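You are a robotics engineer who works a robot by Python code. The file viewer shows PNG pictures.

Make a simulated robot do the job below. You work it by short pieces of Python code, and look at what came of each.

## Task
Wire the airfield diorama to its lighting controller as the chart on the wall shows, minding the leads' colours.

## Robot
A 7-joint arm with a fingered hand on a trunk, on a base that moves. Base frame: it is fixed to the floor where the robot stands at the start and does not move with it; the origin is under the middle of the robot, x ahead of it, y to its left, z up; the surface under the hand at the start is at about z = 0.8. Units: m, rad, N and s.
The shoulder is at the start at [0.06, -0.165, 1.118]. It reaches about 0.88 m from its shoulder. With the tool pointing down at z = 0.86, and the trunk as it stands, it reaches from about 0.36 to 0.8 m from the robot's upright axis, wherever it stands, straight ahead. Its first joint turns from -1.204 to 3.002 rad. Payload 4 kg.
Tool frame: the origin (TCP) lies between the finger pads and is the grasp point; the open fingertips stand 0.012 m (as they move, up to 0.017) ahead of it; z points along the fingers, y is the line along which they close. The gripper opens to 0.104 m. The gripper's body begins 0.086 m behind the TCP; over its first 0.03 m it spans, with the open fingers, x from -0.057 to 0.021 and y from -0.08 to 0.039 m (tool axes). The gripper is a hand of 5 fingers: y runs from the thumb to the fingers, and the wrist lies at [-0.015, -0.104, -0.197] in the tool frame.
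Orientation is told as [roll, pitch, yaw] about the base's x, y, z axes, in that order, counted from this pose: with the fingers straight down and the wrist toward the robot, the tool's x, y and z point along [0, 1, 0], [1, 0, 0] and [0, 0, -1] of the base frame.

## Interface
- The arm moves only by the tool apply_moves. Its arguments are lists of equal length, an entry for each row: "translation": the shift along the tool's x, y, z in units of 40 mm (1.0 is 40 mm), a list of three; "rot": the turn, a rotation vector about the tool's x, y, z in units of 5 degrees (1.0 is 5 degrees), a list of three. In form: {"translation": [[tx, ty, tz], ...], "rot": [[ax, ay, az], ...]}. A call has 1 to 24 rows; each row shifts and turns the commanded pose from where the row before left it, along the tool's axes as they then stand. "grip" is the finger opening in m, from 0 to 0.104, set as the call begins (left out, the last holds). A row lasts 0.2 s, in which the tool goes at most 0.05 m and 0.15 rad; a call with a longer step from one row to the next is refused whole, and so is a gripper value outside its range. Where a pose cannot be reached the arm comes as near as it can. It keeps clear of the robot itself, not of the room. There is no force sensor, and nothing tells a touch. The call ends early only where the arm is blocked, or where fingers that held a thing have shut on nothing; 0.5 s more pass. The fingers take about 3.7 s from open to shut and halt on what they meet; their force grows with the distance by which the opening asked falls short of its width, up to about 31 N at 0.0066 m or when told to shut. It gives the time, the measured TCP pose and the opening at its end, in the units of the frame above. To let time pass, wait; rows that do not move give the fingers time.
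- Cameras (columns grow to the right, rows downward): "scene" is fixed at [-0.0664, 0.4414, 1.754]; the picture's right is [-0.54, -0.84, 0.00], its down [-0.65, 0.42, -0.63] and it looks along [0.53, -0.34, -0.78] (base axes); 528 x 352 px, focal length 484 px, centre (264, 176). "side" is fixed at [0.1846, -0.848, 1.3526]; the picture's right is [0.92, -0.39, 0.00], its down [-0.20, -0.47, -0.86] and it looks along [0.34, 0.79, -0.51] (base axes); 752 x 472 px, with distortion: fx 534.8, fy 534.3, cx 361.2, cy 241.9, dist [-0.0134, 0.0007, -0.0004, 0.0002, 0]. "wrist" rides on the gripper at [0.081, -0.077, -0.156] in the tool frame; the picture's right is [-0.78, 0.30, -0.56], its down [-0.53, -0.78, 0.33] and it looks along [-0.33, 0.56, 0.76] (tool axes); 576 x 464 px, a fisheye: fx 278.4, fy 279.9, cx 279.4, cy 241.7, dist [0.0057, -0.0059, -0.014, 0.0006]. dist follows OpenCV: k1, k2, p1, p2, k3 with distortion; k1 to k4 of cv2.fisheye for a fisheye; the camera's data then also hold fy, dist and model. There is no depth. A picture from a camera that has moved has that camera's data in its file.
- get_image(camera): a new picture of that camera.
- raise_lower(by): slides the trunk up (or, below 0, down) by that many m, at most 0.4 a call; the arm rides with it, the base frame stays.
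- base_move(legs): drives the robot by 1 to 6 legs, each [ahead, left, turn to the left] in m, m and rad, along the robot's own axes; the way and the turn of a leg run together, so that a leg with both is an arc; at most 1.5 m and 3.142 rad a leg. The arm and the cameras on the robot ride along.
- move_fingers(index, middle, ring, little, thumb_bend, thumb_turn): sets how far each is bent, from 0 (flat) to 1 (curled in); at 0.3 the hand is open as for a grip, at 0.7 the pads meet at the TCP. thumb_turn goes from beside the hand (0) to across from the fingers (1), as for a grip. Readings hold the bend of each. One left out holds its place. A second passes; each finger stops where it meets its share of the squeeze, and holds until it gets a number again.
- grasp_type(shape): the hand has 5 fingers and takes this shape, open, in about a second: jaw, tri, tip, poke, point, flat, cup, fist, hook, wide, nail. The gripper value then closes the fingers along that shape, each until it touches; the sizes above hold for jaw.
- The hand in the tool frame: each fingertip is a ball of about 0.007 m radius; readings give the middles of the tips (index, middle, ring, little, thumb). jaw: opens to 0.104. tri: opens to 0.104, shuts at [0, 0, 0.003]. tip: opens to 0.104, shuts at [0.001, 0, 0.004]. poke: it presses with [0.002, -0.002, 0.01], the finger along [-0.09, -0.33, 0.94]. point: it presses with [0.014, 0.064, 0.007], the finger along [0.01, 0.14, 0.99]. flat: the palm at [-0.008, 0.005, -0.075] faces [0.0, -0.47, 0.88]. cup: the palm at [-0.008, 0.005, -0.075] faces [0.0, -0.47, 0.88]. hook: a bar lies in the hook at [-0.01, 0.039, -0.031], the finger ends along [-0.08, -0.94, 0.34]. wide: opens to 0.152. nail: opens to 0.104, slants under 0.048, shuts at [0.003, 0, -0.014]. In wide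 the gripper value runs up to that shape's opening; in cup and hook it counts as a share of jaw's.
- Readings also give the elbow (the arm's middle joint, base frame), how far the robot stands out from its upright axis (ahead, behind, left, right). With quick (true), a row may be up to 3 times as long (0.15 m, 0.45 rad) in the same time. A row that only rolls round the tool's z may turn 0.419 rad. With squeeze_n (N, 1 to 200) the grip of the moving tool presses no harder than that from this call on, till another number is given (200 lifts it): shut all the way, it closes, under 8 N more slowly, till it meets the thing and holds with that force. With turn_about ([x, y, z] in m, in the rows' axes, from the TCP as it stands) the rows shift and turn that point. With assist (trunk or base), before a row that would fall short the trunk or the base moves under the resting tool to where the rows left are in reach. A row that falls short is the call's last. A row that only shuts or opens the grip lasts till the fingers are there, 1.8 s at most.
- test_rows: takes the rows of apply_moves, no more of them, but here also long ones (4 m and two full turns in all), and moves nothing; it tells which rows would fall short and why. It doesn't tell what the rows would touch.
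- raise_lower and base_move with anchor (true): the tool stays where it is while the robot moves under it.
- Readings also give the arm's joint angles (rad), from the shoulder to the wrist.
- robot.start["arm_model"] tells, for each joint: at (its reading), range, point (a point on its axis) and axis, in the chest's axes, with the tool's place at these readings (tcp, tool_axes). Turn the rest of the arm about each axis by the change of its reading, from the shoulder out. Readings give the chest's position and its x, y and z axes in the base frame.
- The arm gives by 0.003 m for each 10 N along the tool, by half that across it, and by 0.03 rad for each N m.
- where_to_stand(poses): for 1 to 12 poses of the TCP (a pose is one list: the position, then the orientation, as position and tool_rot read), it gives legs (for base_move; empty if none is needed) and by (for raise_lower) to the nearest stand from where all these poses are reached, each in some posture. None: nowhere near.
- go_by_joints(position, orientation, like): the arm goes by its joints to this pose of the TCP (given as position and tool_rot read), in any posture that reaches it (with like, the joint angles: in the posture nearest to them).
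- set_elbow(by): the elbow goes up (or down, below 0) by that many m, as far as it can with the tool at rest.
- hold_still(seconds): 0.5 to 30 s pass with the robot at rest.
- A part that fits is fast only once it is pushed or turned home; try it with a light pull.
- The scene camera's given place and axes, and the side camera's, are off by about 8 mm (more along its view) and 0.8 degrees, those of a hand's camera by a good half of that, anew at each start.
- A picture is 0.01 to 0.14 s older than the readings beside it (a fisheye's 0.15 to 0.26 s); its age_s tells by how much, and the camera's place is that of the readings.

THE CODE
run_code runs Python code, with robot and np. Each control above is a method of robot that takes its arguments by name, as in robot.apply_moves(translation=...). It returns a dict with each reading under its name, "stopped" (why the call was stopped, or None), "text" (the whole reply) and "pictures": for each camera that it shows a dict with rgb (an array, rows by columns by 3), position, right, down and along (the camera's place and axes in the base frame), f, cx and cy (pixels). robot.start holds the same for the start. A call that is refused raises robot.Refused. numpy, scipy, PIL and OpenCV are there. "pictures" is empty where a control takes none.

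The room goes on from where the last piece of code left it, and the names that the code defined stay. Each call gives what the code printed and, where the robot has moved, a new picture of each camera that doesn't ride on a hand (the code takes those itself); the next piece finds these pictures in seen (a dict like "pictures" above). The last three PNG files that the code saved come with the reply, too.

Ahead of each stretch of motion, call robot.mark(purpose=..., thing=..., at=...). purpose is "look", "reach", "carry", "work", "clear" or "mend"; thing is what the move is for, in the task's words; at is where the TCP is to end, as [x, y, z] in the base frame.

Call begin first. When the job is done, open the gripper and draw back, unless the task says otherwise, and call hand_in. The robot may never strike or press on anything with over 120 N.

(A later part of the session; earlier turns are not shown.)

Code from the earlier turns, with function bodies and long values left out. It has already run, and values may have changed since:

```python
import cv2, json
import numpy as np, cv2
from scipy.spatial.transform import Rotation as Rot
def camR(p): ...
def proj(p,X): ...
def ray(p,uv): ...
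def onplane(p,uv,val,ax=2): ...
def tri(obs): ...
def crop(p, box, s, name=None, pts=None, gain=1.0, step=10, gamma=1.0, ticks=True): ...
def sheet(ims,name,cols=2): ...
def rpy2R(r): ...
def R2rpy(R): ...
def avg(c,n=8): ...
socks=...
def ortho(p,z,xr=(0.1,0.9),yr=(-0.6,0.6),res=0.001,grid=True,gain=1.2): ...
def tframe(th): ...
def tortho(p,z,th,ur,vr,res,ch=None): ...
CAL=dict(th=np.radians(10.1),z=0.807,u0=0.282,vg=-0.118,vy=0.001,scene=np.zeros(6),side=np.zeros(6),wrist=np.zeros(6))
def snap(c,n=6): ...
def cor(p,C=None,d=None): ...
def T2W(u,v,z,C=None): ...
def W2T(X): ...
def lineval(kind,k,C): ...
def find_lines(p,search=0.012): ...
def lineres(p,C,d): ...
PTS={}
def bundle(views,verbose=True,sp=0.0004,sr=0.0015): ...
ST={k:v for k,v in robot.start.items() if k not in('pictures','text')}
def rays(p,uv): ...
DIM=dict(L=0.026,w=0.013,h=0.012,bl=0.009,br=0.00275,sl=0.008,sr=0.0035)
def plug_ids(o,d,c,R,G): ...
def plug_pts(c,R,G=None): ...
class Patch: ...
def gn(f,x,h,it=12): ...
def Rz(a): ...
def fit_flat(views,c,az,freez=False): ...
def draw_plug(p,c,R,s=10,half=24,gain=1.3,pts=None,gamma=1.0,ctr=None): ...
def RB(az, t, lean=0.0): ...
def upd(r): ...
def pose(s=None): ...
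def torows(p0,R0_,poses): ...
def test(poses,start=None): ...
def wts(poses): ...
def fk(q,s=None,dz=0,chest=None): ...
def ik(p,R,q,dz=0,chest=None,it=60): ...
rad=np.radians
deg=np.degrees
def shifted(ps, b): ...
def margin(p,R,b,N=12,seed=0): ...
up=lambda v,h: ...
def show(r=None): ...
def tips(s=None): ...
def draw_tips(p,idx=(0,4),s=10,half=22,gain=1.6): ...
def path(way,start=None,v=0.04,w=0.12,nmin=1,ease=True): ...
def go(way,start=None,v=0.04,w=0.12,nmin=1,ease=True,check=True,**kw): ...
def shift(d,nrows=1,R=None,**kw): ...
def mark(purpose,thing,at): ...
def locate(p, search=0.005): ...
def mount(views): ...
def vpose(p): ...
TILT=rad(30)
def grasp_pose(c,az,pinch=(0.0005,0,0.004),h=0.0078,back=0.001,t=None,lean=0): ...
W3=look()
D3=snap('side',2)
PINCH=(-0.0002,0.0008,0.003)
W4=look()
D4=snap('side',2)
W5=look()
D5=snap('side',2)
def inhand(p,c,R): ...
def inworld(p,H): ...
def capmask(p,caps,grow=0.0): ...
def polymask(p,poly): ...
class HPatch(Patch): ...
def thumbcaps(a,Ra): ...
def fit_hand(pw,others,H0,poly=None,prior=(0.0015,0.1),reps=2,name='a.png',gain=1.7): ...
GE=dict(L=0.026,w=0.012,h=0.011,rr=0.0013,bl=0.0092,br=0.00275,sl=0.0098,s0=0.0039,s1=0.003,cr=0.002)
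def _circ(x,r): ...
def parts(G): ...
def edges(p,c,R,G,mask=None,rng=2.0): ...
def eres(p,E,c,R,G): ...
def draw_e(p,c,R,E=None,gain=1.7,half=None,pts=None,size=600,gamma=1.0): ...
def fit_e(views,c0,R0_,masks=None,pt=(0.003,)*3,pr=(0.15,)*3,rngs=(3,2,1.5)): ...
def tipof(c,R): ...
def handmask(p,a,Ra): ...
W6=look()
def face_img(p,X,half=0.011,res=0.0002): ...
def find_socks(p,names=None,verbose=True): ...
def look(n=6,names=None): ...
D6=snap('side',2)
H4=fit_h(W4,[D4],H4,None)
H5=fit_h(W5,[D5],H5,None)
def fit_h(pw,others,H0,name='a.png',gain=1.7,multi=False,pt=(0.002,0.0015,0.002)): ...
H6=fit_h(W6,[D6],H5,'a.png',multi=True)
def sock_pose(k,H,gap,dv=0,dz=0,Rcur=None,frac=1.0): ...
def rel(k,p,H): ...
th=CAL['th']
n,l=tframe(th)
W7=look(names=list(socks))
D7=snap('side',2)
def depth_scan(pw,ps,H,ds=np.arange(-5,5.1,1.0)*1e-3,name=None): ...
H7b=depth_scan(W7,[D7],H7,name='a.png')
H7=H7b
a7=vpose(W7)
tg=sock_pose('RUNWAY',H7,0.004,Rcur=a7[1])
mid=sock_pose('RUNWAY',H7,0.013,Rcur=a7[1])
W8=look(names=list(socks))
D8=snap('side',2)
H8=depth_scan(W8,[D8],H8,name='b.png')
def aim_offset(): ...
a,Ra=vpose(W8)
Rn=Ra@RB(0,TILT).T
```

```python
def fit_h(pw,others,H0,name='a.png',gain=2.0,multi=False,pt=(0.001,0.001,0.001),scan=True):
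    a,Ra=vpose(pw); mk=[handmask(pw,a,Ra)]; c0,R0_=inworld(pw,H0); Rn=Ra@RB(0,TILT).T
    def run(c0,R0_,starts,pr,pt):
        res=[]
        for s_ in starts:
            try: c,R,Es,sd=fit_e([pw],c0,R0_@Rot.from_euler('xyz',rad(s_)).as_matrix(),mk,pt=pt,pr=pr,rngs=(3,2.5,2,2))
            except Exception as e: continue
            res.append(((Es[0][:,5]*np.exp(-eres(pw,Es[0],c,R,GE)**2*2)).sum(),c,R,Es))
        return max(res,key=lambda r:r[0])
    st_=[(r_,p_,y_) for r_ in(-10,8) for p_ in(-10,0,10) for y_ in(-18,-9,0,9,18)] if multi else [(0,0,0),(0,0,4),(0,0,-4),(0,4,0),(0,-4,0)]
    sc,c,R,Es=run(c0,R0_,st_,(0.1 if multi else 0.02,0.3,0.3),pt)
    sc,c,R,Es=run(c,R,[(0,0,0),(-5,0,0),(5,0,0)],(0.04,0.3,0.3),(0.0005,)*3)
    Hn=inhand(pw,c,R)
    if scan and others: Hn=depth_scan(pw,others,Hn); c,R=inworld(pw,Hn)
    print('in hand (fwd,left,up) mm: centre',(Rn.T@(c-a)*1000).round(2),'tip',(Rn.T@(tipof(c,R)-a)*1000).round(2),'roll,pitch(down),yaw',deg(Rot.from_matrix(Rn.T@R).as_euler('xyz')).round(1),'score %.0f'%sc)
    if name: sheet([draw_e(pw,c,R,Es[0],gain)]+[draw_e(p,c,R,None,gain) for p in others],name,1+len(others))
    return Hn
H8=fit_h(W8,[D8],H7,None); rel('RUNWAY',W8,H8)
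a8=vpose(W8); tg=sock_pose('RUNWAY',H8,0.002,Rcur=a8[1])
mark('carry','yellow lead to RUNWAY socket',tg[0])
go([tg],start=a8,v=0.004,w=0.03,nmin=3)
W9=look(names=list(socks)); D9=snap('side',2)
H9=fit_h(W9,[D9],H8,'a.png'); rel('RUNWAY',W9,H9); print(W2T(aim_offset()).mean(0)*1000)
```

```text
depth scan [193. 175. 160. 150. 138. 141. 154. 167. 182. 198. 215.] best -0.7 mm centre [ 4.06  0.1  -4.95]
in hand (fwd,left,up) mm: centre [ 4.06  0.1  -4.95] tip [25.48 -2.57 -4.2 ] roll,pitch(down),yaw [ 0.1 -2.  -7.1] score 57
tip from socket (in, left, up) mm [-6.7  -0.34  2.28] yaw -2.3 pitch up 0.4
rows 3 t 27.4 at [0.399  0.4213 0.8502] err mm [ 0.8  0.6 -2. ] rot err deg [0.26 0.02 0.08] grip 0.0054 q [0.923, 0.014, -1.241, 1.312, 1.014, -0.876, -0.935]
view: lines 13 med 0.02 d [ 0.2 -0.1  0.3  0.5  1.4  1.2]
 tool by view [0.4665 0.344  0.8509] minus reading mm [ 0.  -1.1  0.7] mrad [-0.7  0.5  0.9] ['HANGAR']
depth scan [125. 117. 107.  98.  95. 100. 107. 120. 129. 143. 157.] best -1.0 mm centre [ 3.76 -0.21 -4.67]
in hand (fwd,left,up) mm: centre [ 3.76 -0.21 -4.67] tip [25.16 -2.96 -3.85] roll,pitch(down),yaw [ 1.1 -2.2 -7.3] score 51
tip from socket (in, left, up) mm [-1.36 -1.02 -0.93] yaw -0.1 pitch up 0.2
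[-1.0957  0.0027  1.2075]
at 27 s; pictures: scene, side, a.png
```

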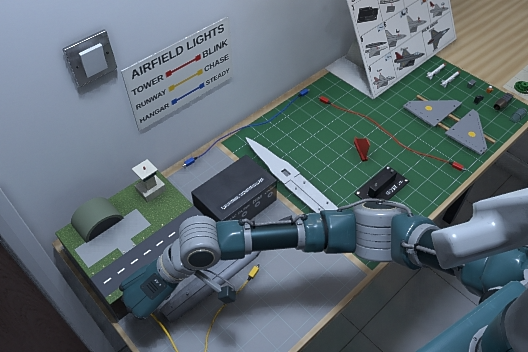

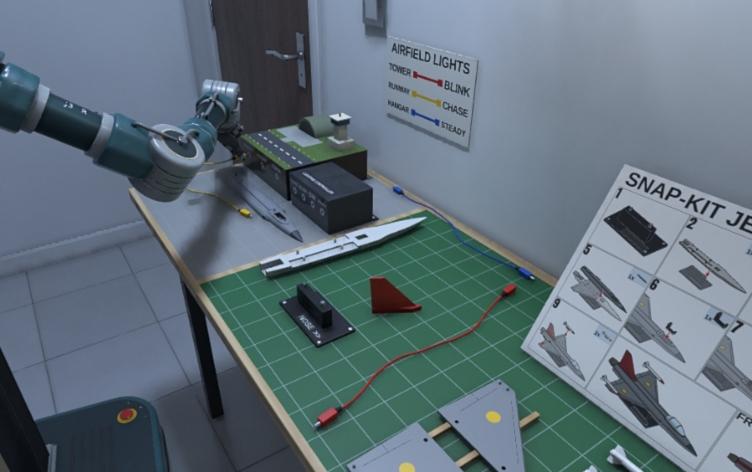

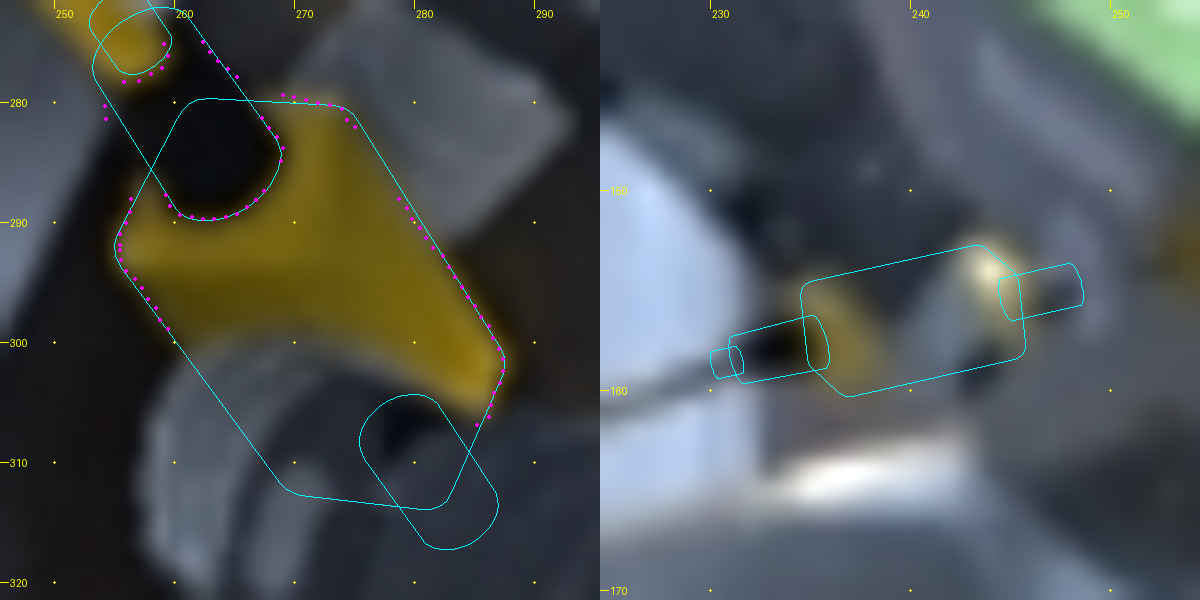

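```python
def steps(ds,**kw):
    # ds: list of (in, left, up) steps in mm
    n,l=tframe(CAL['th']); p0,R=pose()
    tr=[(R.T@((d[0]*n+d[1]*l+np.array([0,0,d[2]]))/1000)/0.04).tolist() for d in ds]
    r=upd(robot.apply_moves(translation=tr,rot=[[0,0,0]]*len(tr),**kw))
    print('asked',np.sum(ds,0),'moved',(W2T(pose()[0]-p0)*1000).round(1),'rot',ST['tool_rot'],'grip',ST['grip_width'],'tips',ST['fingertips'][0],ST['fingertips'][4],r['stopped'],'aim-now',(W2T(aim_offset()).mean(0)*1000).round(1))
    return r
mark('work','yellow plug into RUNWAY socket',pose()[0]+n*0.012)
steps([(0.8,0.8,0.4),(1,0,0),(1.5,0,0),(1.8,0,0),(1.8,0,0)])
W10=look(names=list(socks)); D10=snap('side',2)
H10=fit_h(W10,[D10],H9,'a.png',multi=True); rel('RUNWAY',W10,H10)
```

```text
asked [6.9 0.8 0.4] moved [4.1 0.3 2.8] rot [-0.49, -0.008, 1.872] grip 0.0043 tips [0.0008, 0.0101, 0.0055] [0.0008, -0.0127, 0.0037] None aim-now [ 1.6  0.3 -0.8]
view: lines 12 med 0.04 d [ 0.5 -0.7 -0.5 -0.8  2.1 -1.4]
 tool by view [0.4713 0.345  0.8523] minus reading mm [ 0.7 -0.4 -0.7] mrad [-3.4  1.8  0.7] ['HANGAR']
depth scan [ 64.  60.  62.  66.  75.  84.  94. 102. 109. 116. 124.] best -3.7 mm centre [ 0.67 -1.88 -3.52]
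in hand (fwd,left,up) mm: centre [ 0.67 -1.88 -3.52] tip [22.13 -4.27 -2.95] roll,pitch(down),yaw [-5.3 -1.5 -6.3] score 47
tip from socket (in, left, up) mm [ 0.54 -1.72  1.45] yaw 0.9 pitch up -0.6
at 29 s; pictures: scene, side, a.png
```

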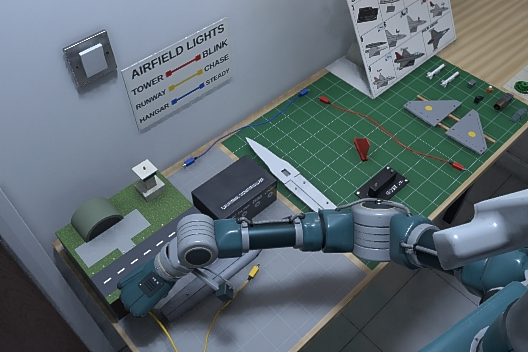

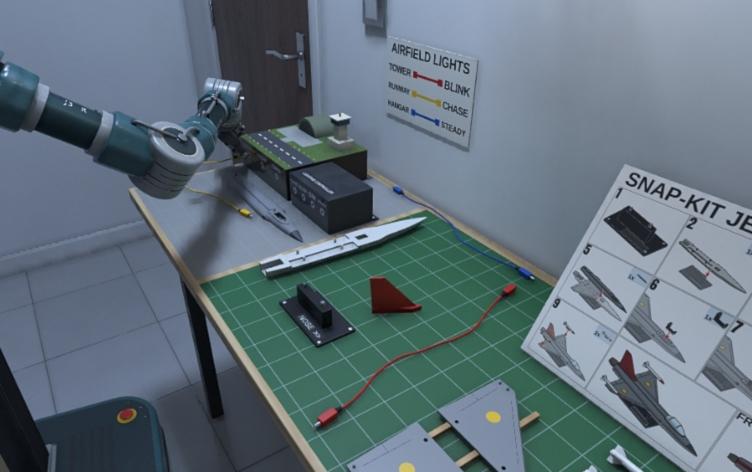

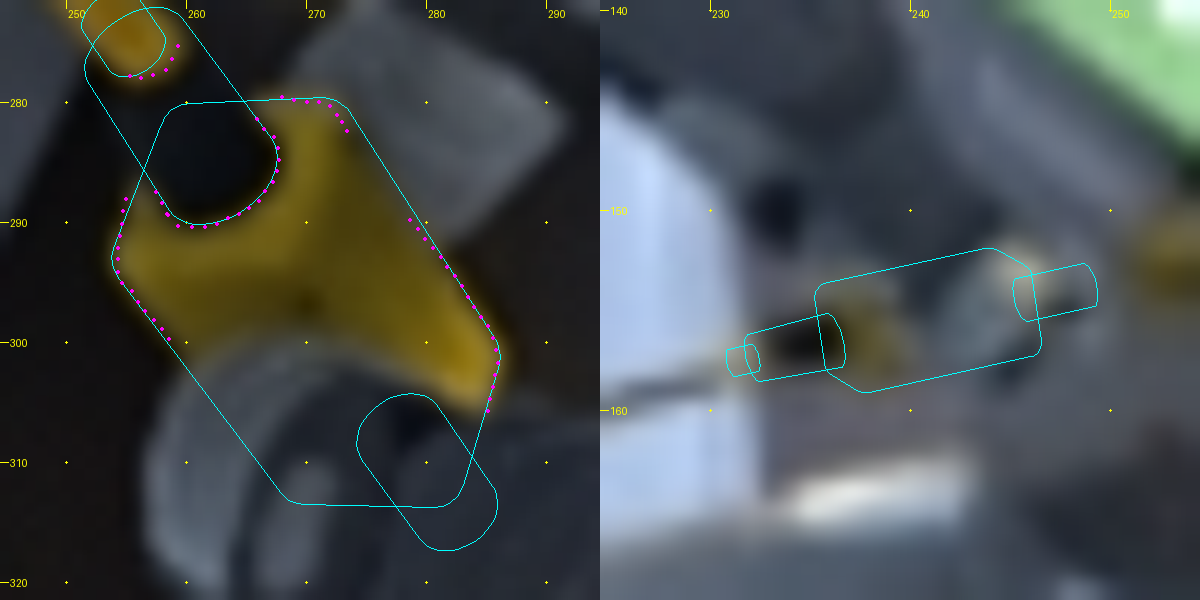

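```python
steps([(2,0,0),(2,0,0),(2,0,0),(1.5,0,0),(1.5,0,0)])
W11=look(names=list(socks)); D11=snap('side',2)
def seat(k,pw,H):
    # depth of the plug if its barrel lies on the socket's axis
    c,R=inworld(pw,H); o=cor(pw)['position']; X=c+R[:,0]*(GE['L']/2+0.002); d=(X-o)/np.linalg.norm(X-o); e=W2T(X-PTS[k]); dd=W2T(d)
    s=-(e[1:]@dd[1:])/(dd[1:]@dd[1:]); f=(e+s*dd)*1000
    print('if on the axis: gap of body to face %.1f mm, off axis'%(2-f[0]),f[1:].round(2),'depth change %.1f'%(s*1000)); return inhand(pw,c+d*s,R)
seat('RUNWAY',W10,H10)
H11=fit_h(W11,[D11],H9,None,multi=True,scan=False); rel('RUNWAY',W11,H11); H11=seat('RUNWAY',W11,H11)
def home(k): n,l=tframe(CAL['th']); return PTS[k]-n*GE['L']/2,Rz(CAL['th'])
sheet([draw_e(W11,*home('RUNWAY'),gain=2.2),draw_e(D11,*home('RUNWAY'),gain=2.2),draw_e(W11,*inworld(W11,H11),gain=2.2)],'a.png',3)
```

```text
asked [9. 0. 0.] moved [ 5.6  2.5 -0.4] rot [-0.485, -0.008, 1.875] grip 0.0052 tips [0.0018, 0.009, 0.004] [0.0034, -0.0126, 0.0029] None aim-now [ 5.1 -1.9 -0.7]
view: lines 11 med 0.07 d [-0.6 -0.4 -0.   0.   2.6 -0.4]
 tool by view [0.4757 0.3466 0.8532] minus reading mm [-0.5 -1.2  0.6] mrad [-0.7  1.5 -0.4] ['HANGAR']
if on the axis: gap of body to face 6.1 mm, off axis [-0.27 -0.24] depth change 3.3
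in hand (fwd,left,up) mm: centre [ 2.45 -0.29 -5.97] tip [23.72 -4.07 -6.08] roll,pitch(down),yaw [ -3.4   0.3 -10.1] score 55
tip from socket (in, left, up) mm [ 6.43  0.39 -0.94] yaw -2.7 pitch up -2.6
if on the axis: gap of body to face 3.5 mm, off axis [0.11 0.09] depth change -1.4
at 30 s; pictures: scene, side, a.png
```

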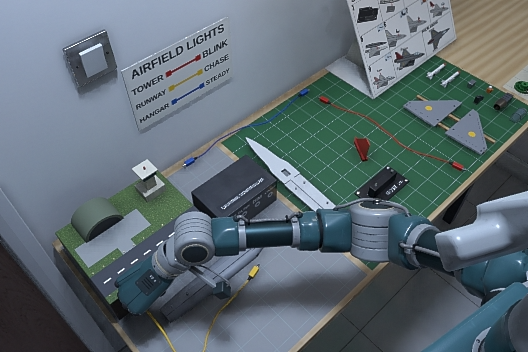

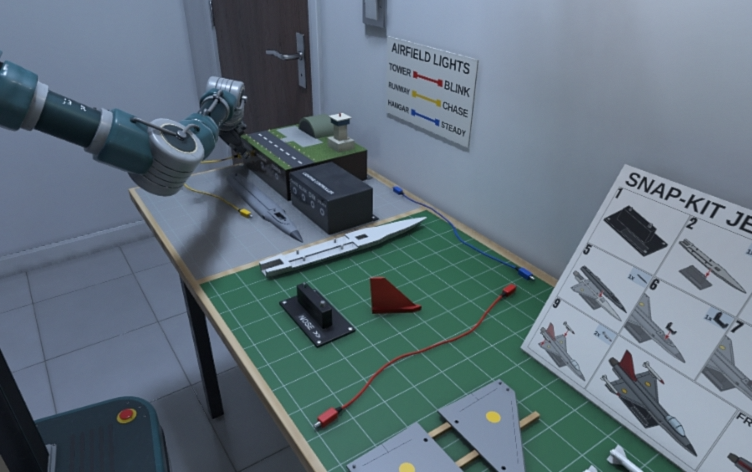

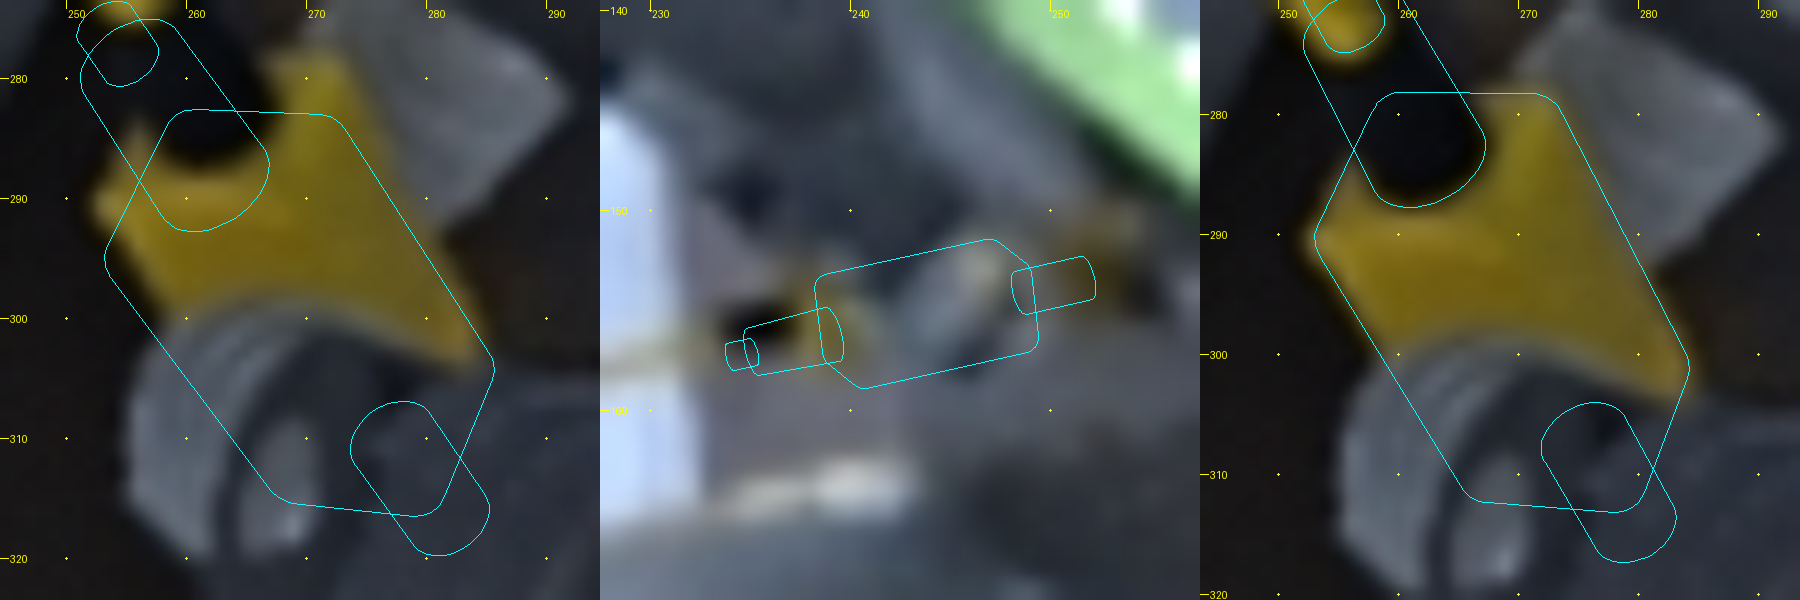

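```python
steps([(1,-0.8,-0.4),(1,-0.8,-0.4),(1,-0.4,-0.2),(1,-0.3,0)])
W12=look(names=list(socks)); D12=snap('side',2)
H12=fit_h(W12,[D12],H11,None,scan=False); rel('RUNWAY',W12,H12); H12=seat('RUNWAY',W12,H12)
sheet([draw_e(W12,*home('RUNWAY'),gain=2.2),draw_e(D12,*home('RUNWAY'),gain=2.2),draw_e(W12,*inworld(W12,H12),gain=2.2)],'a.png',3)
```

```text
asked [ 4.  -2.3 -1. ] moved [ 4.4 -1.  -1.2] rot [-0.485, -0.01, 1.877] grip 0.0052 tips [0.0018, 0.009, 0.004] [0.0028, -0.0113, 0.0034] None aim-now [ 4.7 -3.3 -0.5]
view: lines 9 med 0.06 d [ 0.  -0.4  0.9 -0.3  0.4  1.5]
 tool by view [0.48   0.3458 0.8522] minus reading mm [-0.6 -1.   0.8] mrad [-0.3  0.3 -0.4] ['HANGAR']
in hand (fwd,left,up) mm: centre [ 1.17 -0.52 -5.46] tip [22.49 -3.77 -4.32] roll,pitch(down),yaw [-1.1 -3.  -8.7] score 52
tip from socket (in, left, up) mm [ 9.54 -0.27 -0.16] yaw -1.2 pitch up 0.7
if on the axis: gap of body to face -0.4 mm, off axis [-0.19 -0.17] depth change -0.1
at 31 s; pictures: scene, side, a.png
```

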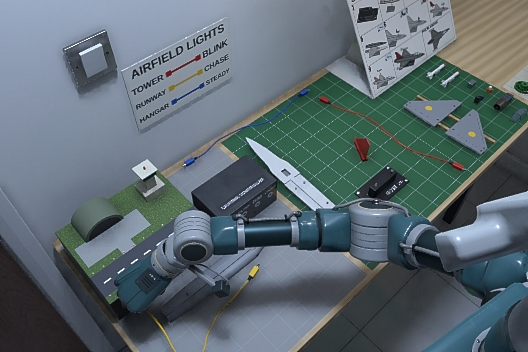

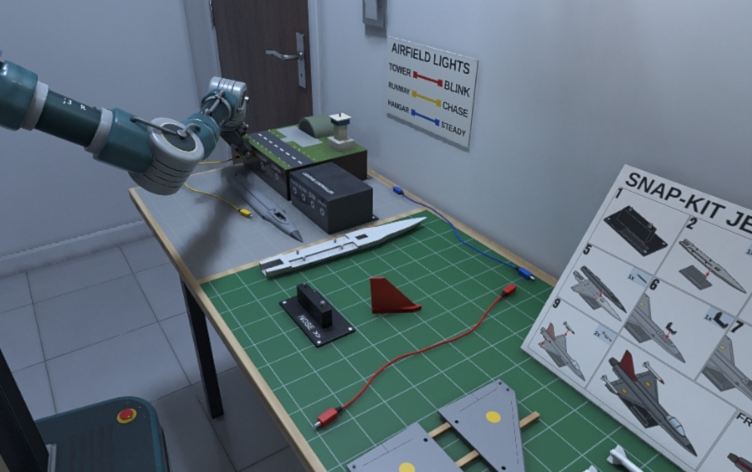

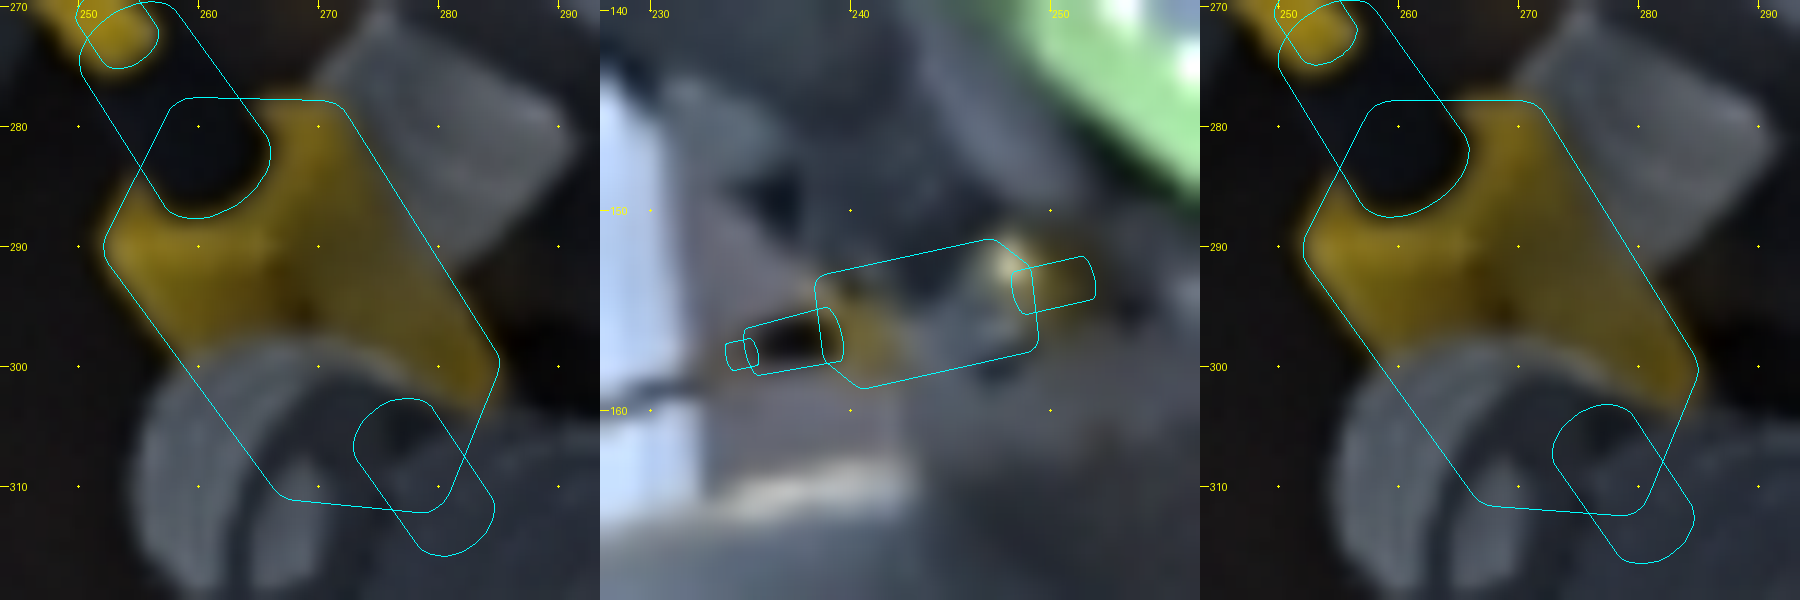

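```python
mark('work','light pull on yellow plug in RUNWAY',pose()[0]-n*0.003)
steps([(-3,1.4,0.2),(-3,1.2,0),(-1.5,0.4,0),(-1.2,0.2,0)])
W13=look(names=list(socks)); D13=snap('side',2)
H13=fit_h(W13,[D13],inhand(W13,*home('RUNWAY')),None,scan=False); rel('RUNWAY',W13,H13); H13=seat('RUNWAY',W13,H13)
sheet([draw_e(W13,*home('RUNWAY'),gain=2.2),draw_e(D13,*home('RUNWAY'),gain=2.2)],'a.png',2)
S13=snap('scene',2)
X=tri([(cor(S13),(253,271)),(cor(D13),(245,213))])[0]; X[2]=CAL['z']+0.006; print(X)
Y1=fit_flat([S13,D13],X,rad(-65)); print(Y1[0],W2T(Y1[0]),deg(Y1[1]))
sheet([draw_e(p,Y1[0],Rz(Y1[1]),gain=1.2,half=25) for p in(S13,D13,W6)],'b.png',3)
ortho(cor(W6),CAL['z']+0.003,(0.25,0.5),(0.08,0.45),0.0004).save('c.png')
```

```text
asked [-8.7  3.2  0.2] moved [-3.4 -1.6  0.5] rot [-0.493, -0.005, 1.87] grip 0.0049 tips [0.0018, 0.009, 0.004] [0.0004, -0.0125, 0.0037] None aim-now [-0.6  1.7 -0.7]
view: lines 9 med 0.06 d [ 1.1 -0.2  0.4  1.7  0.3  0.9]
 tool by view [0.4776 0.3456 0.8517] minus reading mm [ 0.4  0.4 -0.2] mrad [2.3 1.3 0.5] ['HANGAR']
in hand (fwd,left,up) mm: centre [ 2.97 -0.9  -4.69] tip [24.4  -3.46 -3.76] roll,pitch(down),yaw [ 1.8 -2.5 -6.8] score 53
tip from socket (in, left, up) mm [ 9.04 -0.01  0.09] yaw 0.3 pitch up 0.6
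if on the axis: gap of body to face -0.1 mm, off axis [-0.02 -0.02] depth change 0.1
[0.3589 0.1889 0.8084]
[0.3581 0.1888 0.8084] [0.3856 0.1233 0.8084] -63.648613431772176
at 33 s; pictures: scene, side, a.png, b.png, c.png
```

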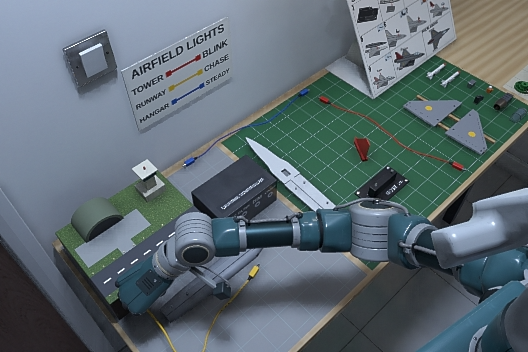

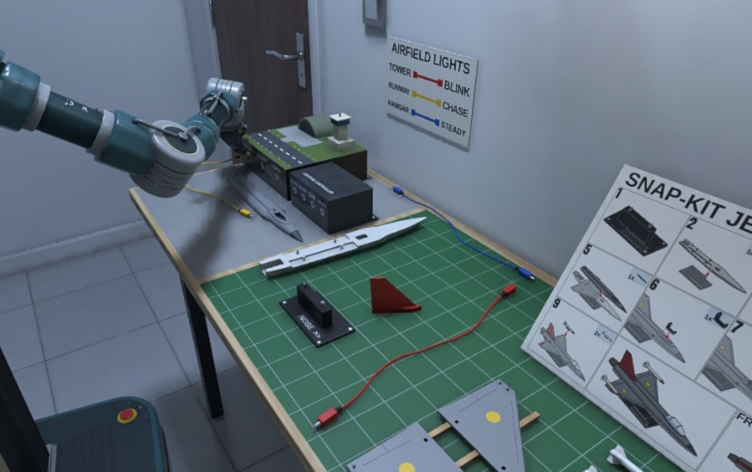

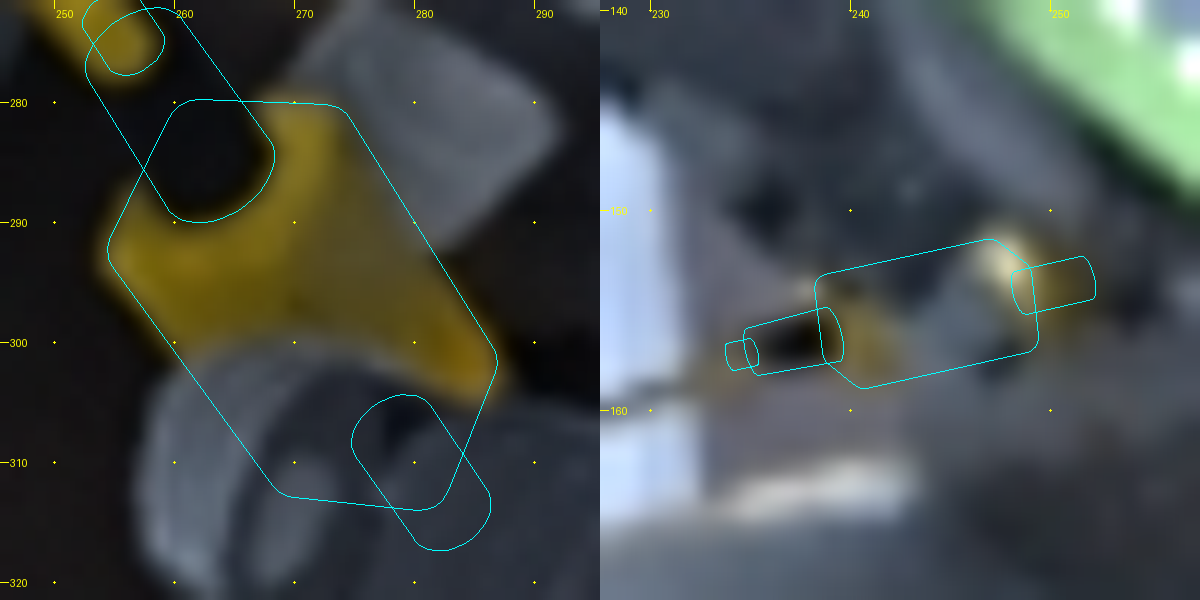

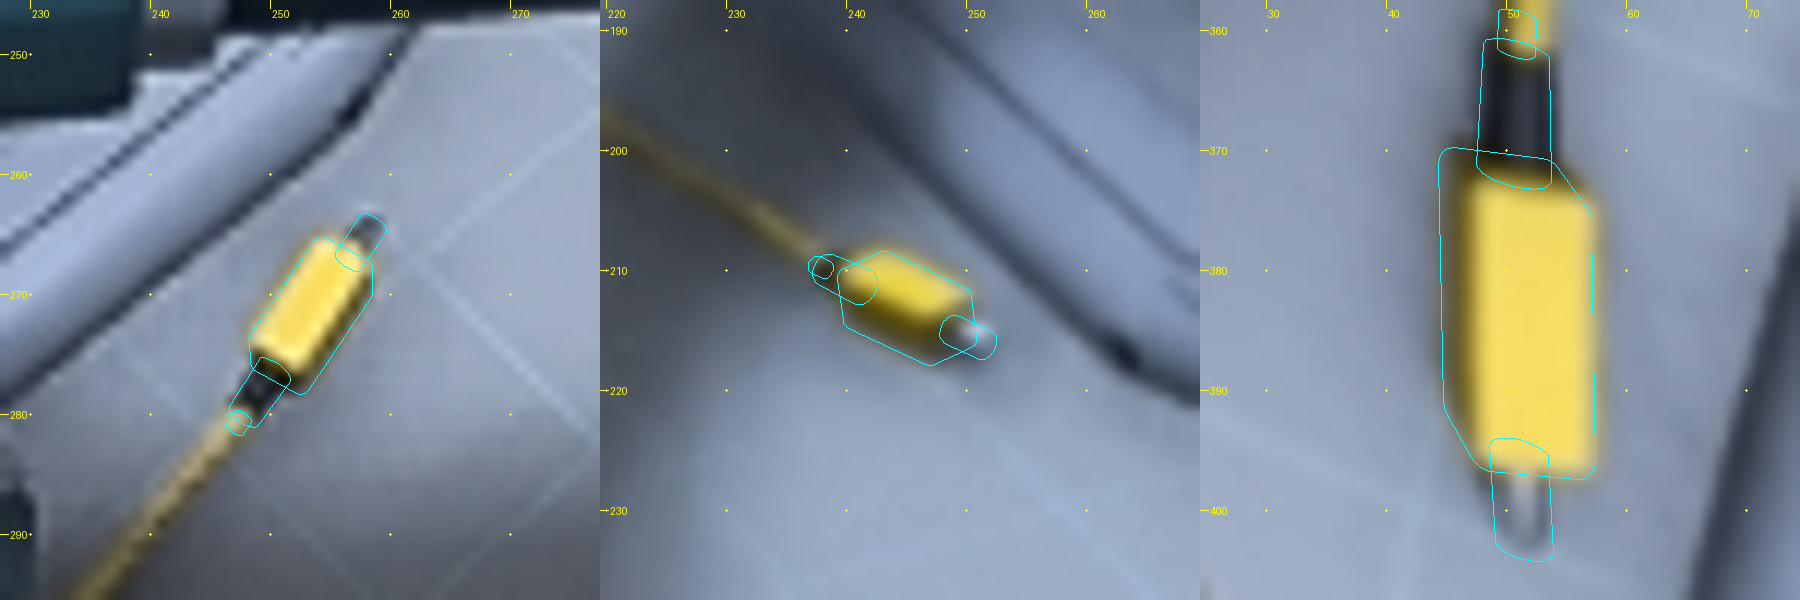

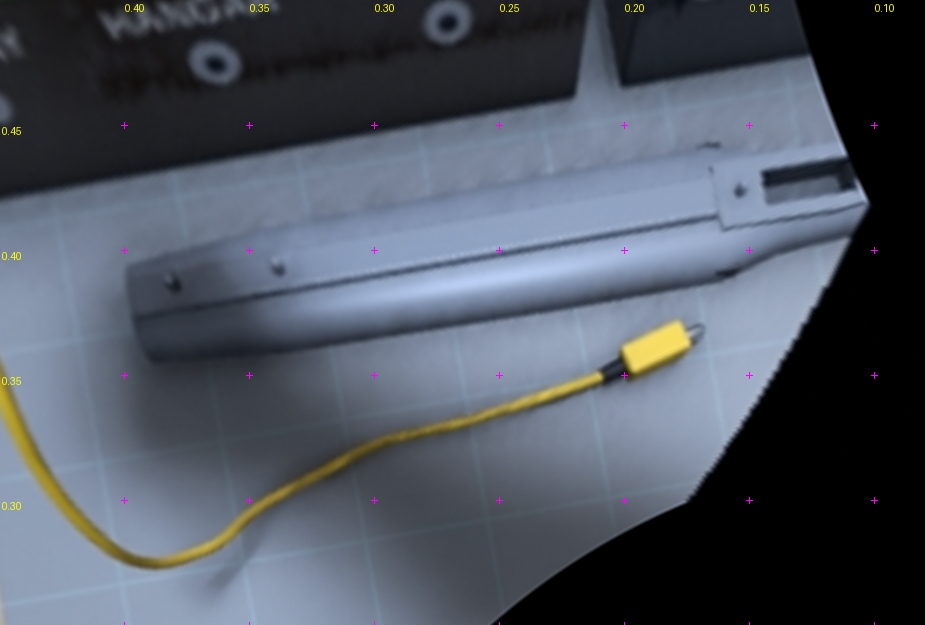

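```python
steps([(-1.3,0,0),(-1.2,0,0)])
W14=look(names=list(socks))
H14=fit_h(W14,[],inhand(W14,*home('RUNWAY')),None,scan=False); rel('RUNWAY',W14,H14); H14=seat('RUNWAY',W14,H14)
sheet([draw_e(W14,*home('RUNWAY'),gain=2.2)],'a.png',1)
g=grasp_pose(Y1[0],Y1[1],PINCH,back=0.0005)
p0,R0c=pose()
print(test([(p0-n*0.008+[0,0,0.035],R0c),(np.array([0.36,0.27,0.89]),RB(rad(-40),TILT)),up(g,0.025),g,up(g,0.06),(PTS['CHASE']-n*0.04,RB(th+0.1,TILT))]))
```

```text
asked [-2.5  0.   0. ] moved [-0.9  0.4  0.9] rot [-0.493, -0.005, 1.869] grip 0.0046 tips [0.0015, 0.0089, 0.004] [-0.0004, -0.0127, 0.003] None aim-now [-1.8  1.1 -1.8]
view: lines 9 med 0.05 d [ 0.5 -0.7  0.4 -1.   0.4  1. ]
 tool by view [0.4767 0.3456 0.8517] minus reading mm [ 0.4  0.1 -1.1] mrad [0.8 1.2 0.2] ['HANGAR']
in hand (fwd,left,up) mm: centre [ 3.94 -0.86 -4.88] tip [25.44 -2.84 -4.3 ] roll,pitch(down),yaw [ 3.  -1.5 -5.3] score 47
tip from socket (in, left, up) mm [ 9.02  0.68 -0.55] yaw 1.8 pitch up -0.3
if on the axis: gap of body to face 0.7 mm, off axis [0. 0.] depth change -1.0
every row is in reach
fingertips at the last pose, as now bent (base frame): [[0.427, 0.182, 0.842], [0.408, 0.165, 0.902], [0.418, 0.166, 0.916], [0.426, 0.167, 0.926], [0.433, 0.162, 0.844]]
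at 34 s; pictures: scene, side, a.png
```

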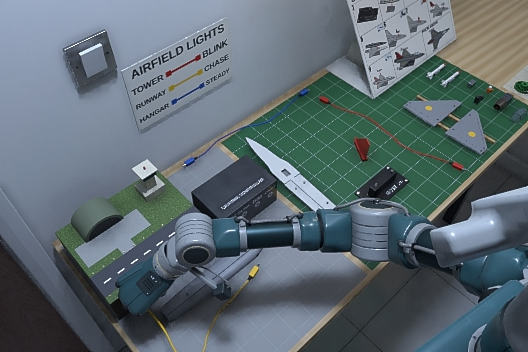

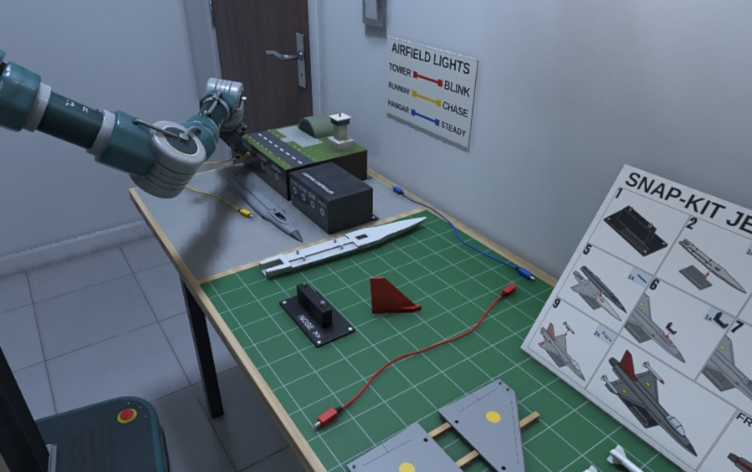

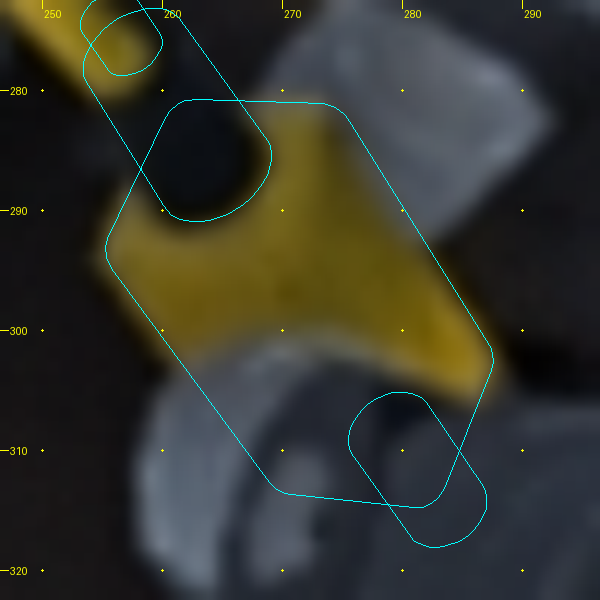

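```python
mark('clear','yellow plug in RUNWAY',pose()[0]-n*0.006+[0,0,0.035])
steps([(0,0,0)],grip=0.022)
p0,R0c=pose()
mark('reach','yellow lead, second plug',g[0])
go([(p0-n*0.006+[0,0,0.035],R0c),(np.array([0.36,0.28,0.895]),RB(rad(-38),TILT)),up(g,0.025)],v=0.035)
W15=look(names=list(socks)); D15=snap('side',2); S15=snap('scene',2)
def fit_flat2(pw,others,c,az,name='a.png'):
    c,R,Es,sd=fit_e([pw],np.array([c[0],c[1],CAL['z']+0.006]),Rz(az),None,pt=(0.003,0.003,0.00005),pr=(0.002,0.002,0.2),rngs=(3,2.5,2))
    az=np.arctan2(R[1,0],R[0,0]); print('plug',c,deg(az).round(1))
    if name: sheet([draw_e(pw,c,R,Es[0],1.6,half=50)]+[draw_e(p,c,R,None,1.6,half=25) for p in others],name,1+len(others))
    return c,az
Y1b=fit_flat2(W15,[D15],Y1[0],Y1[1]); show()
sheet([draw_e(p,*home('RUNWAY'),gain=1.6) for p in(S15,D15)],'b.png',2)
```

```text
asked [0 0 0] moved [-1.3  1.9 -0.9] rot [-0.489, -0.006, 1.87] grip 0.0222 tips [0.0002, 0.0182, 0.0039] [0.0008, -0.0191, 0.003] None aim-now [-0.5 -0.7 -0.6]
rows 14 t 39.6 at [0.3572 0.1897 0.8389] err mm [ 0.8 -0.7  1.2] rot err deg [-0.15 -0.14  0.06] grip 0.0222 q [0.559, 0.255, -1.134, 1.894, -0.159, -1.644, 0.464]
view: lines 37 med 0.07 d [-0.9 -0.5 -0.5  0.6 -0.   1. ]
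 tool by view [0.3844 0.1227 0.8379] minus reading mm [-0.5 -1.6 -1. ] mrad [-0.5 -0.7 -1.6] ['HANGAR', 'TOWER']
plug [0.3581 0.1892 0.8084] -63.6
{'stopped': None, 't': 39.6, 'position': [0.3572, 0.1897, 0.8389], 'tool_rot': [-0.527, -0.001, 0.461], 'grip_width': 0.0222, 'bend': [0.61, 0.93, 0.95, 0.96, 0.62, 1.0], 'fingertips': [[0.0002, 0.0182, 0.0039], [-0.0092, -0.0035, -0.0473], [-0.0251, -0.0075, -0.0548], [-0.0356, -0.0081, -0.0618], [0.0008, -0.0191, 0.003]], 'joint angles': [0.559, 0.255, -1.134, 1.894, -0.159, -1.644, 0.464], 'robot x, y, heading': [-0.1252, 0.1611, -0.001]}
at 40 s; pictures: scene, side, a.png, b.png
```

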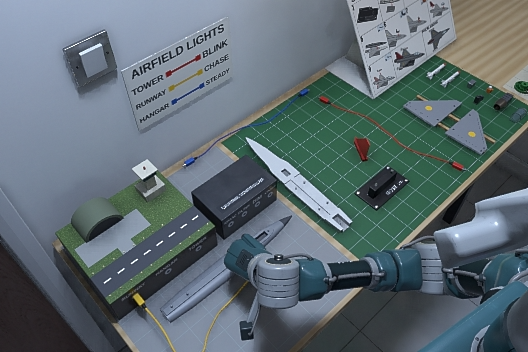

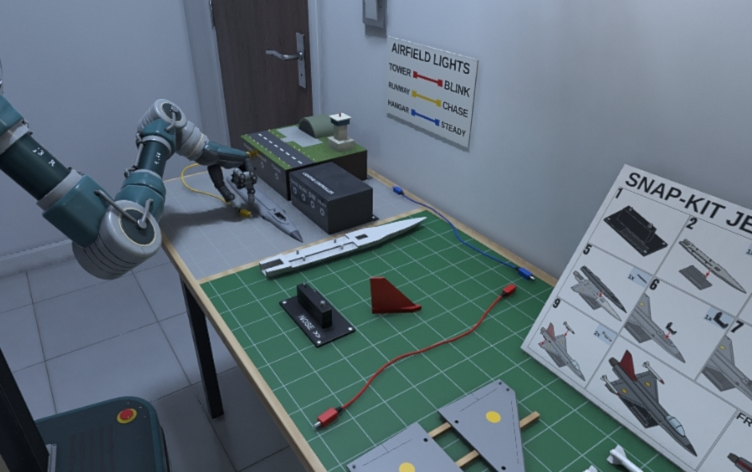

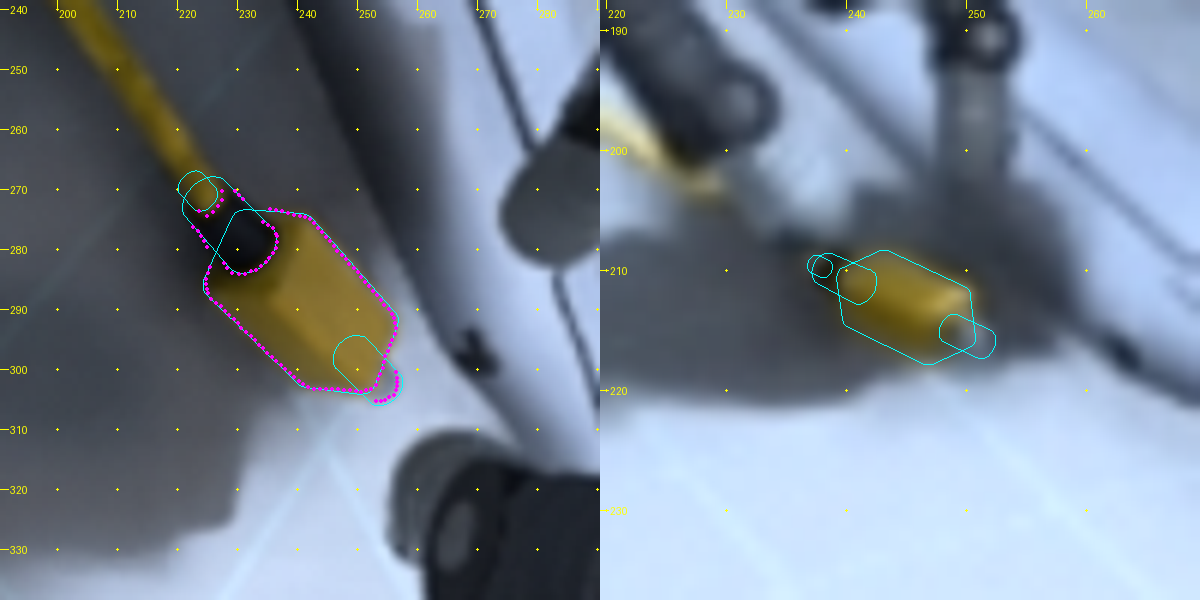

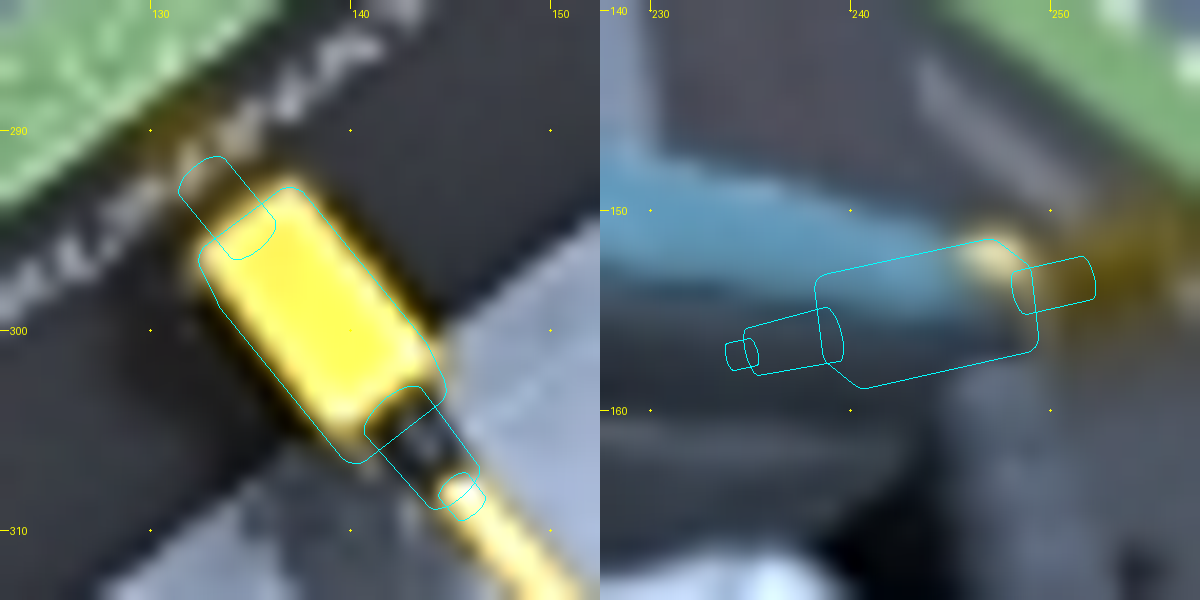

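```python
I_,e1=tri([(cor(W3),(283.0,271.0)),(cor(D3),(303.2,331.6))]); T_,e2=tri([(cor(W3),(265,323.5)),(cor(D3),(277.7,342.6))])
pv,Rv=vpose(W3); print(Rv.T@(I_-pv),Rv.T@(T_-pv)); print('elbow',ST['elbow'],W2T(ST['elbow']))
PINCH=(0.0,0.0003,0.0038)
def start_of(p,k=0.6):
    a,R=vpose(p); o=aim_offset().mean(0); print('aim-now',(W2T(o)*1000).round(1)); return a+k*o,R
g=grasp_pose(*Y1b,PINCH,h=0.008,back=0.001); g=(g[0]-g[1][:,1]*0.0008,g[1])
go([g],start=start_of(W15),v=0.012)
steps([(0,0,0)],grip=0.0,squeeze_n=15)
W16=look(names=list(socks)); D16=snap('side',2)
H16=fit_h(W16,[D16],inhand(W16,Y1b[0],Rz(Y1b[1])),'a.png')
```

```text
[-0.0006  0.0205  0.0021] [-0.0003 -0.0212  0.0013]
elbow [0.1166, -0.0718, 0.9377] [ 0.1023 -0.0911  0.9377]
aim-now [-0.9 -0.  -1.2]
rows 4 t 40.7 at [0.3552 0.1932 0.8155] err mm [-0.6  1.9  1.8] rot err deg [ 0.13  0.32 -0.01] grip 0.0222 q [0.545, 0.253, -1.162, 1.841, -0.169, -1.592, 0.503]
asked [0 0 0] moved [ 1.4  0.1 -0.5] rot [-0.519, 0.004, 0.459] grip 0.008 tips [0.0064, 0.0116, 0.0041] [-0.0011, -0.0092, 0.002] None aim-now [-1.3 -0.1 -0.9]
view: lines 30 med 0.07 d [ 0.2 -1.2  0.8 -1.  -0.   0.6]
 tool by view [0.3847 0.1271 0.8158] minus reading mm [-0.2 -1.   0.8] mrad [ 1.3 -0.6  0.8] ['HANGAR', 'TOWER']
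depth scan [297. 282. 272. 277. 273. 275. 255. 254. 269. 300. 337.] best 1.6 mm centre [ 4.75  1.68 -7.64]
in hand (fwd,left,up) mm: centre [ 4.75  1.68 -7.64] tip [26.    5.55 -8.  ] roll,pitch(down),yaw [-8.5  0.9 10.3] score 40
at 42 s; pictures: scene, side, a.png
```

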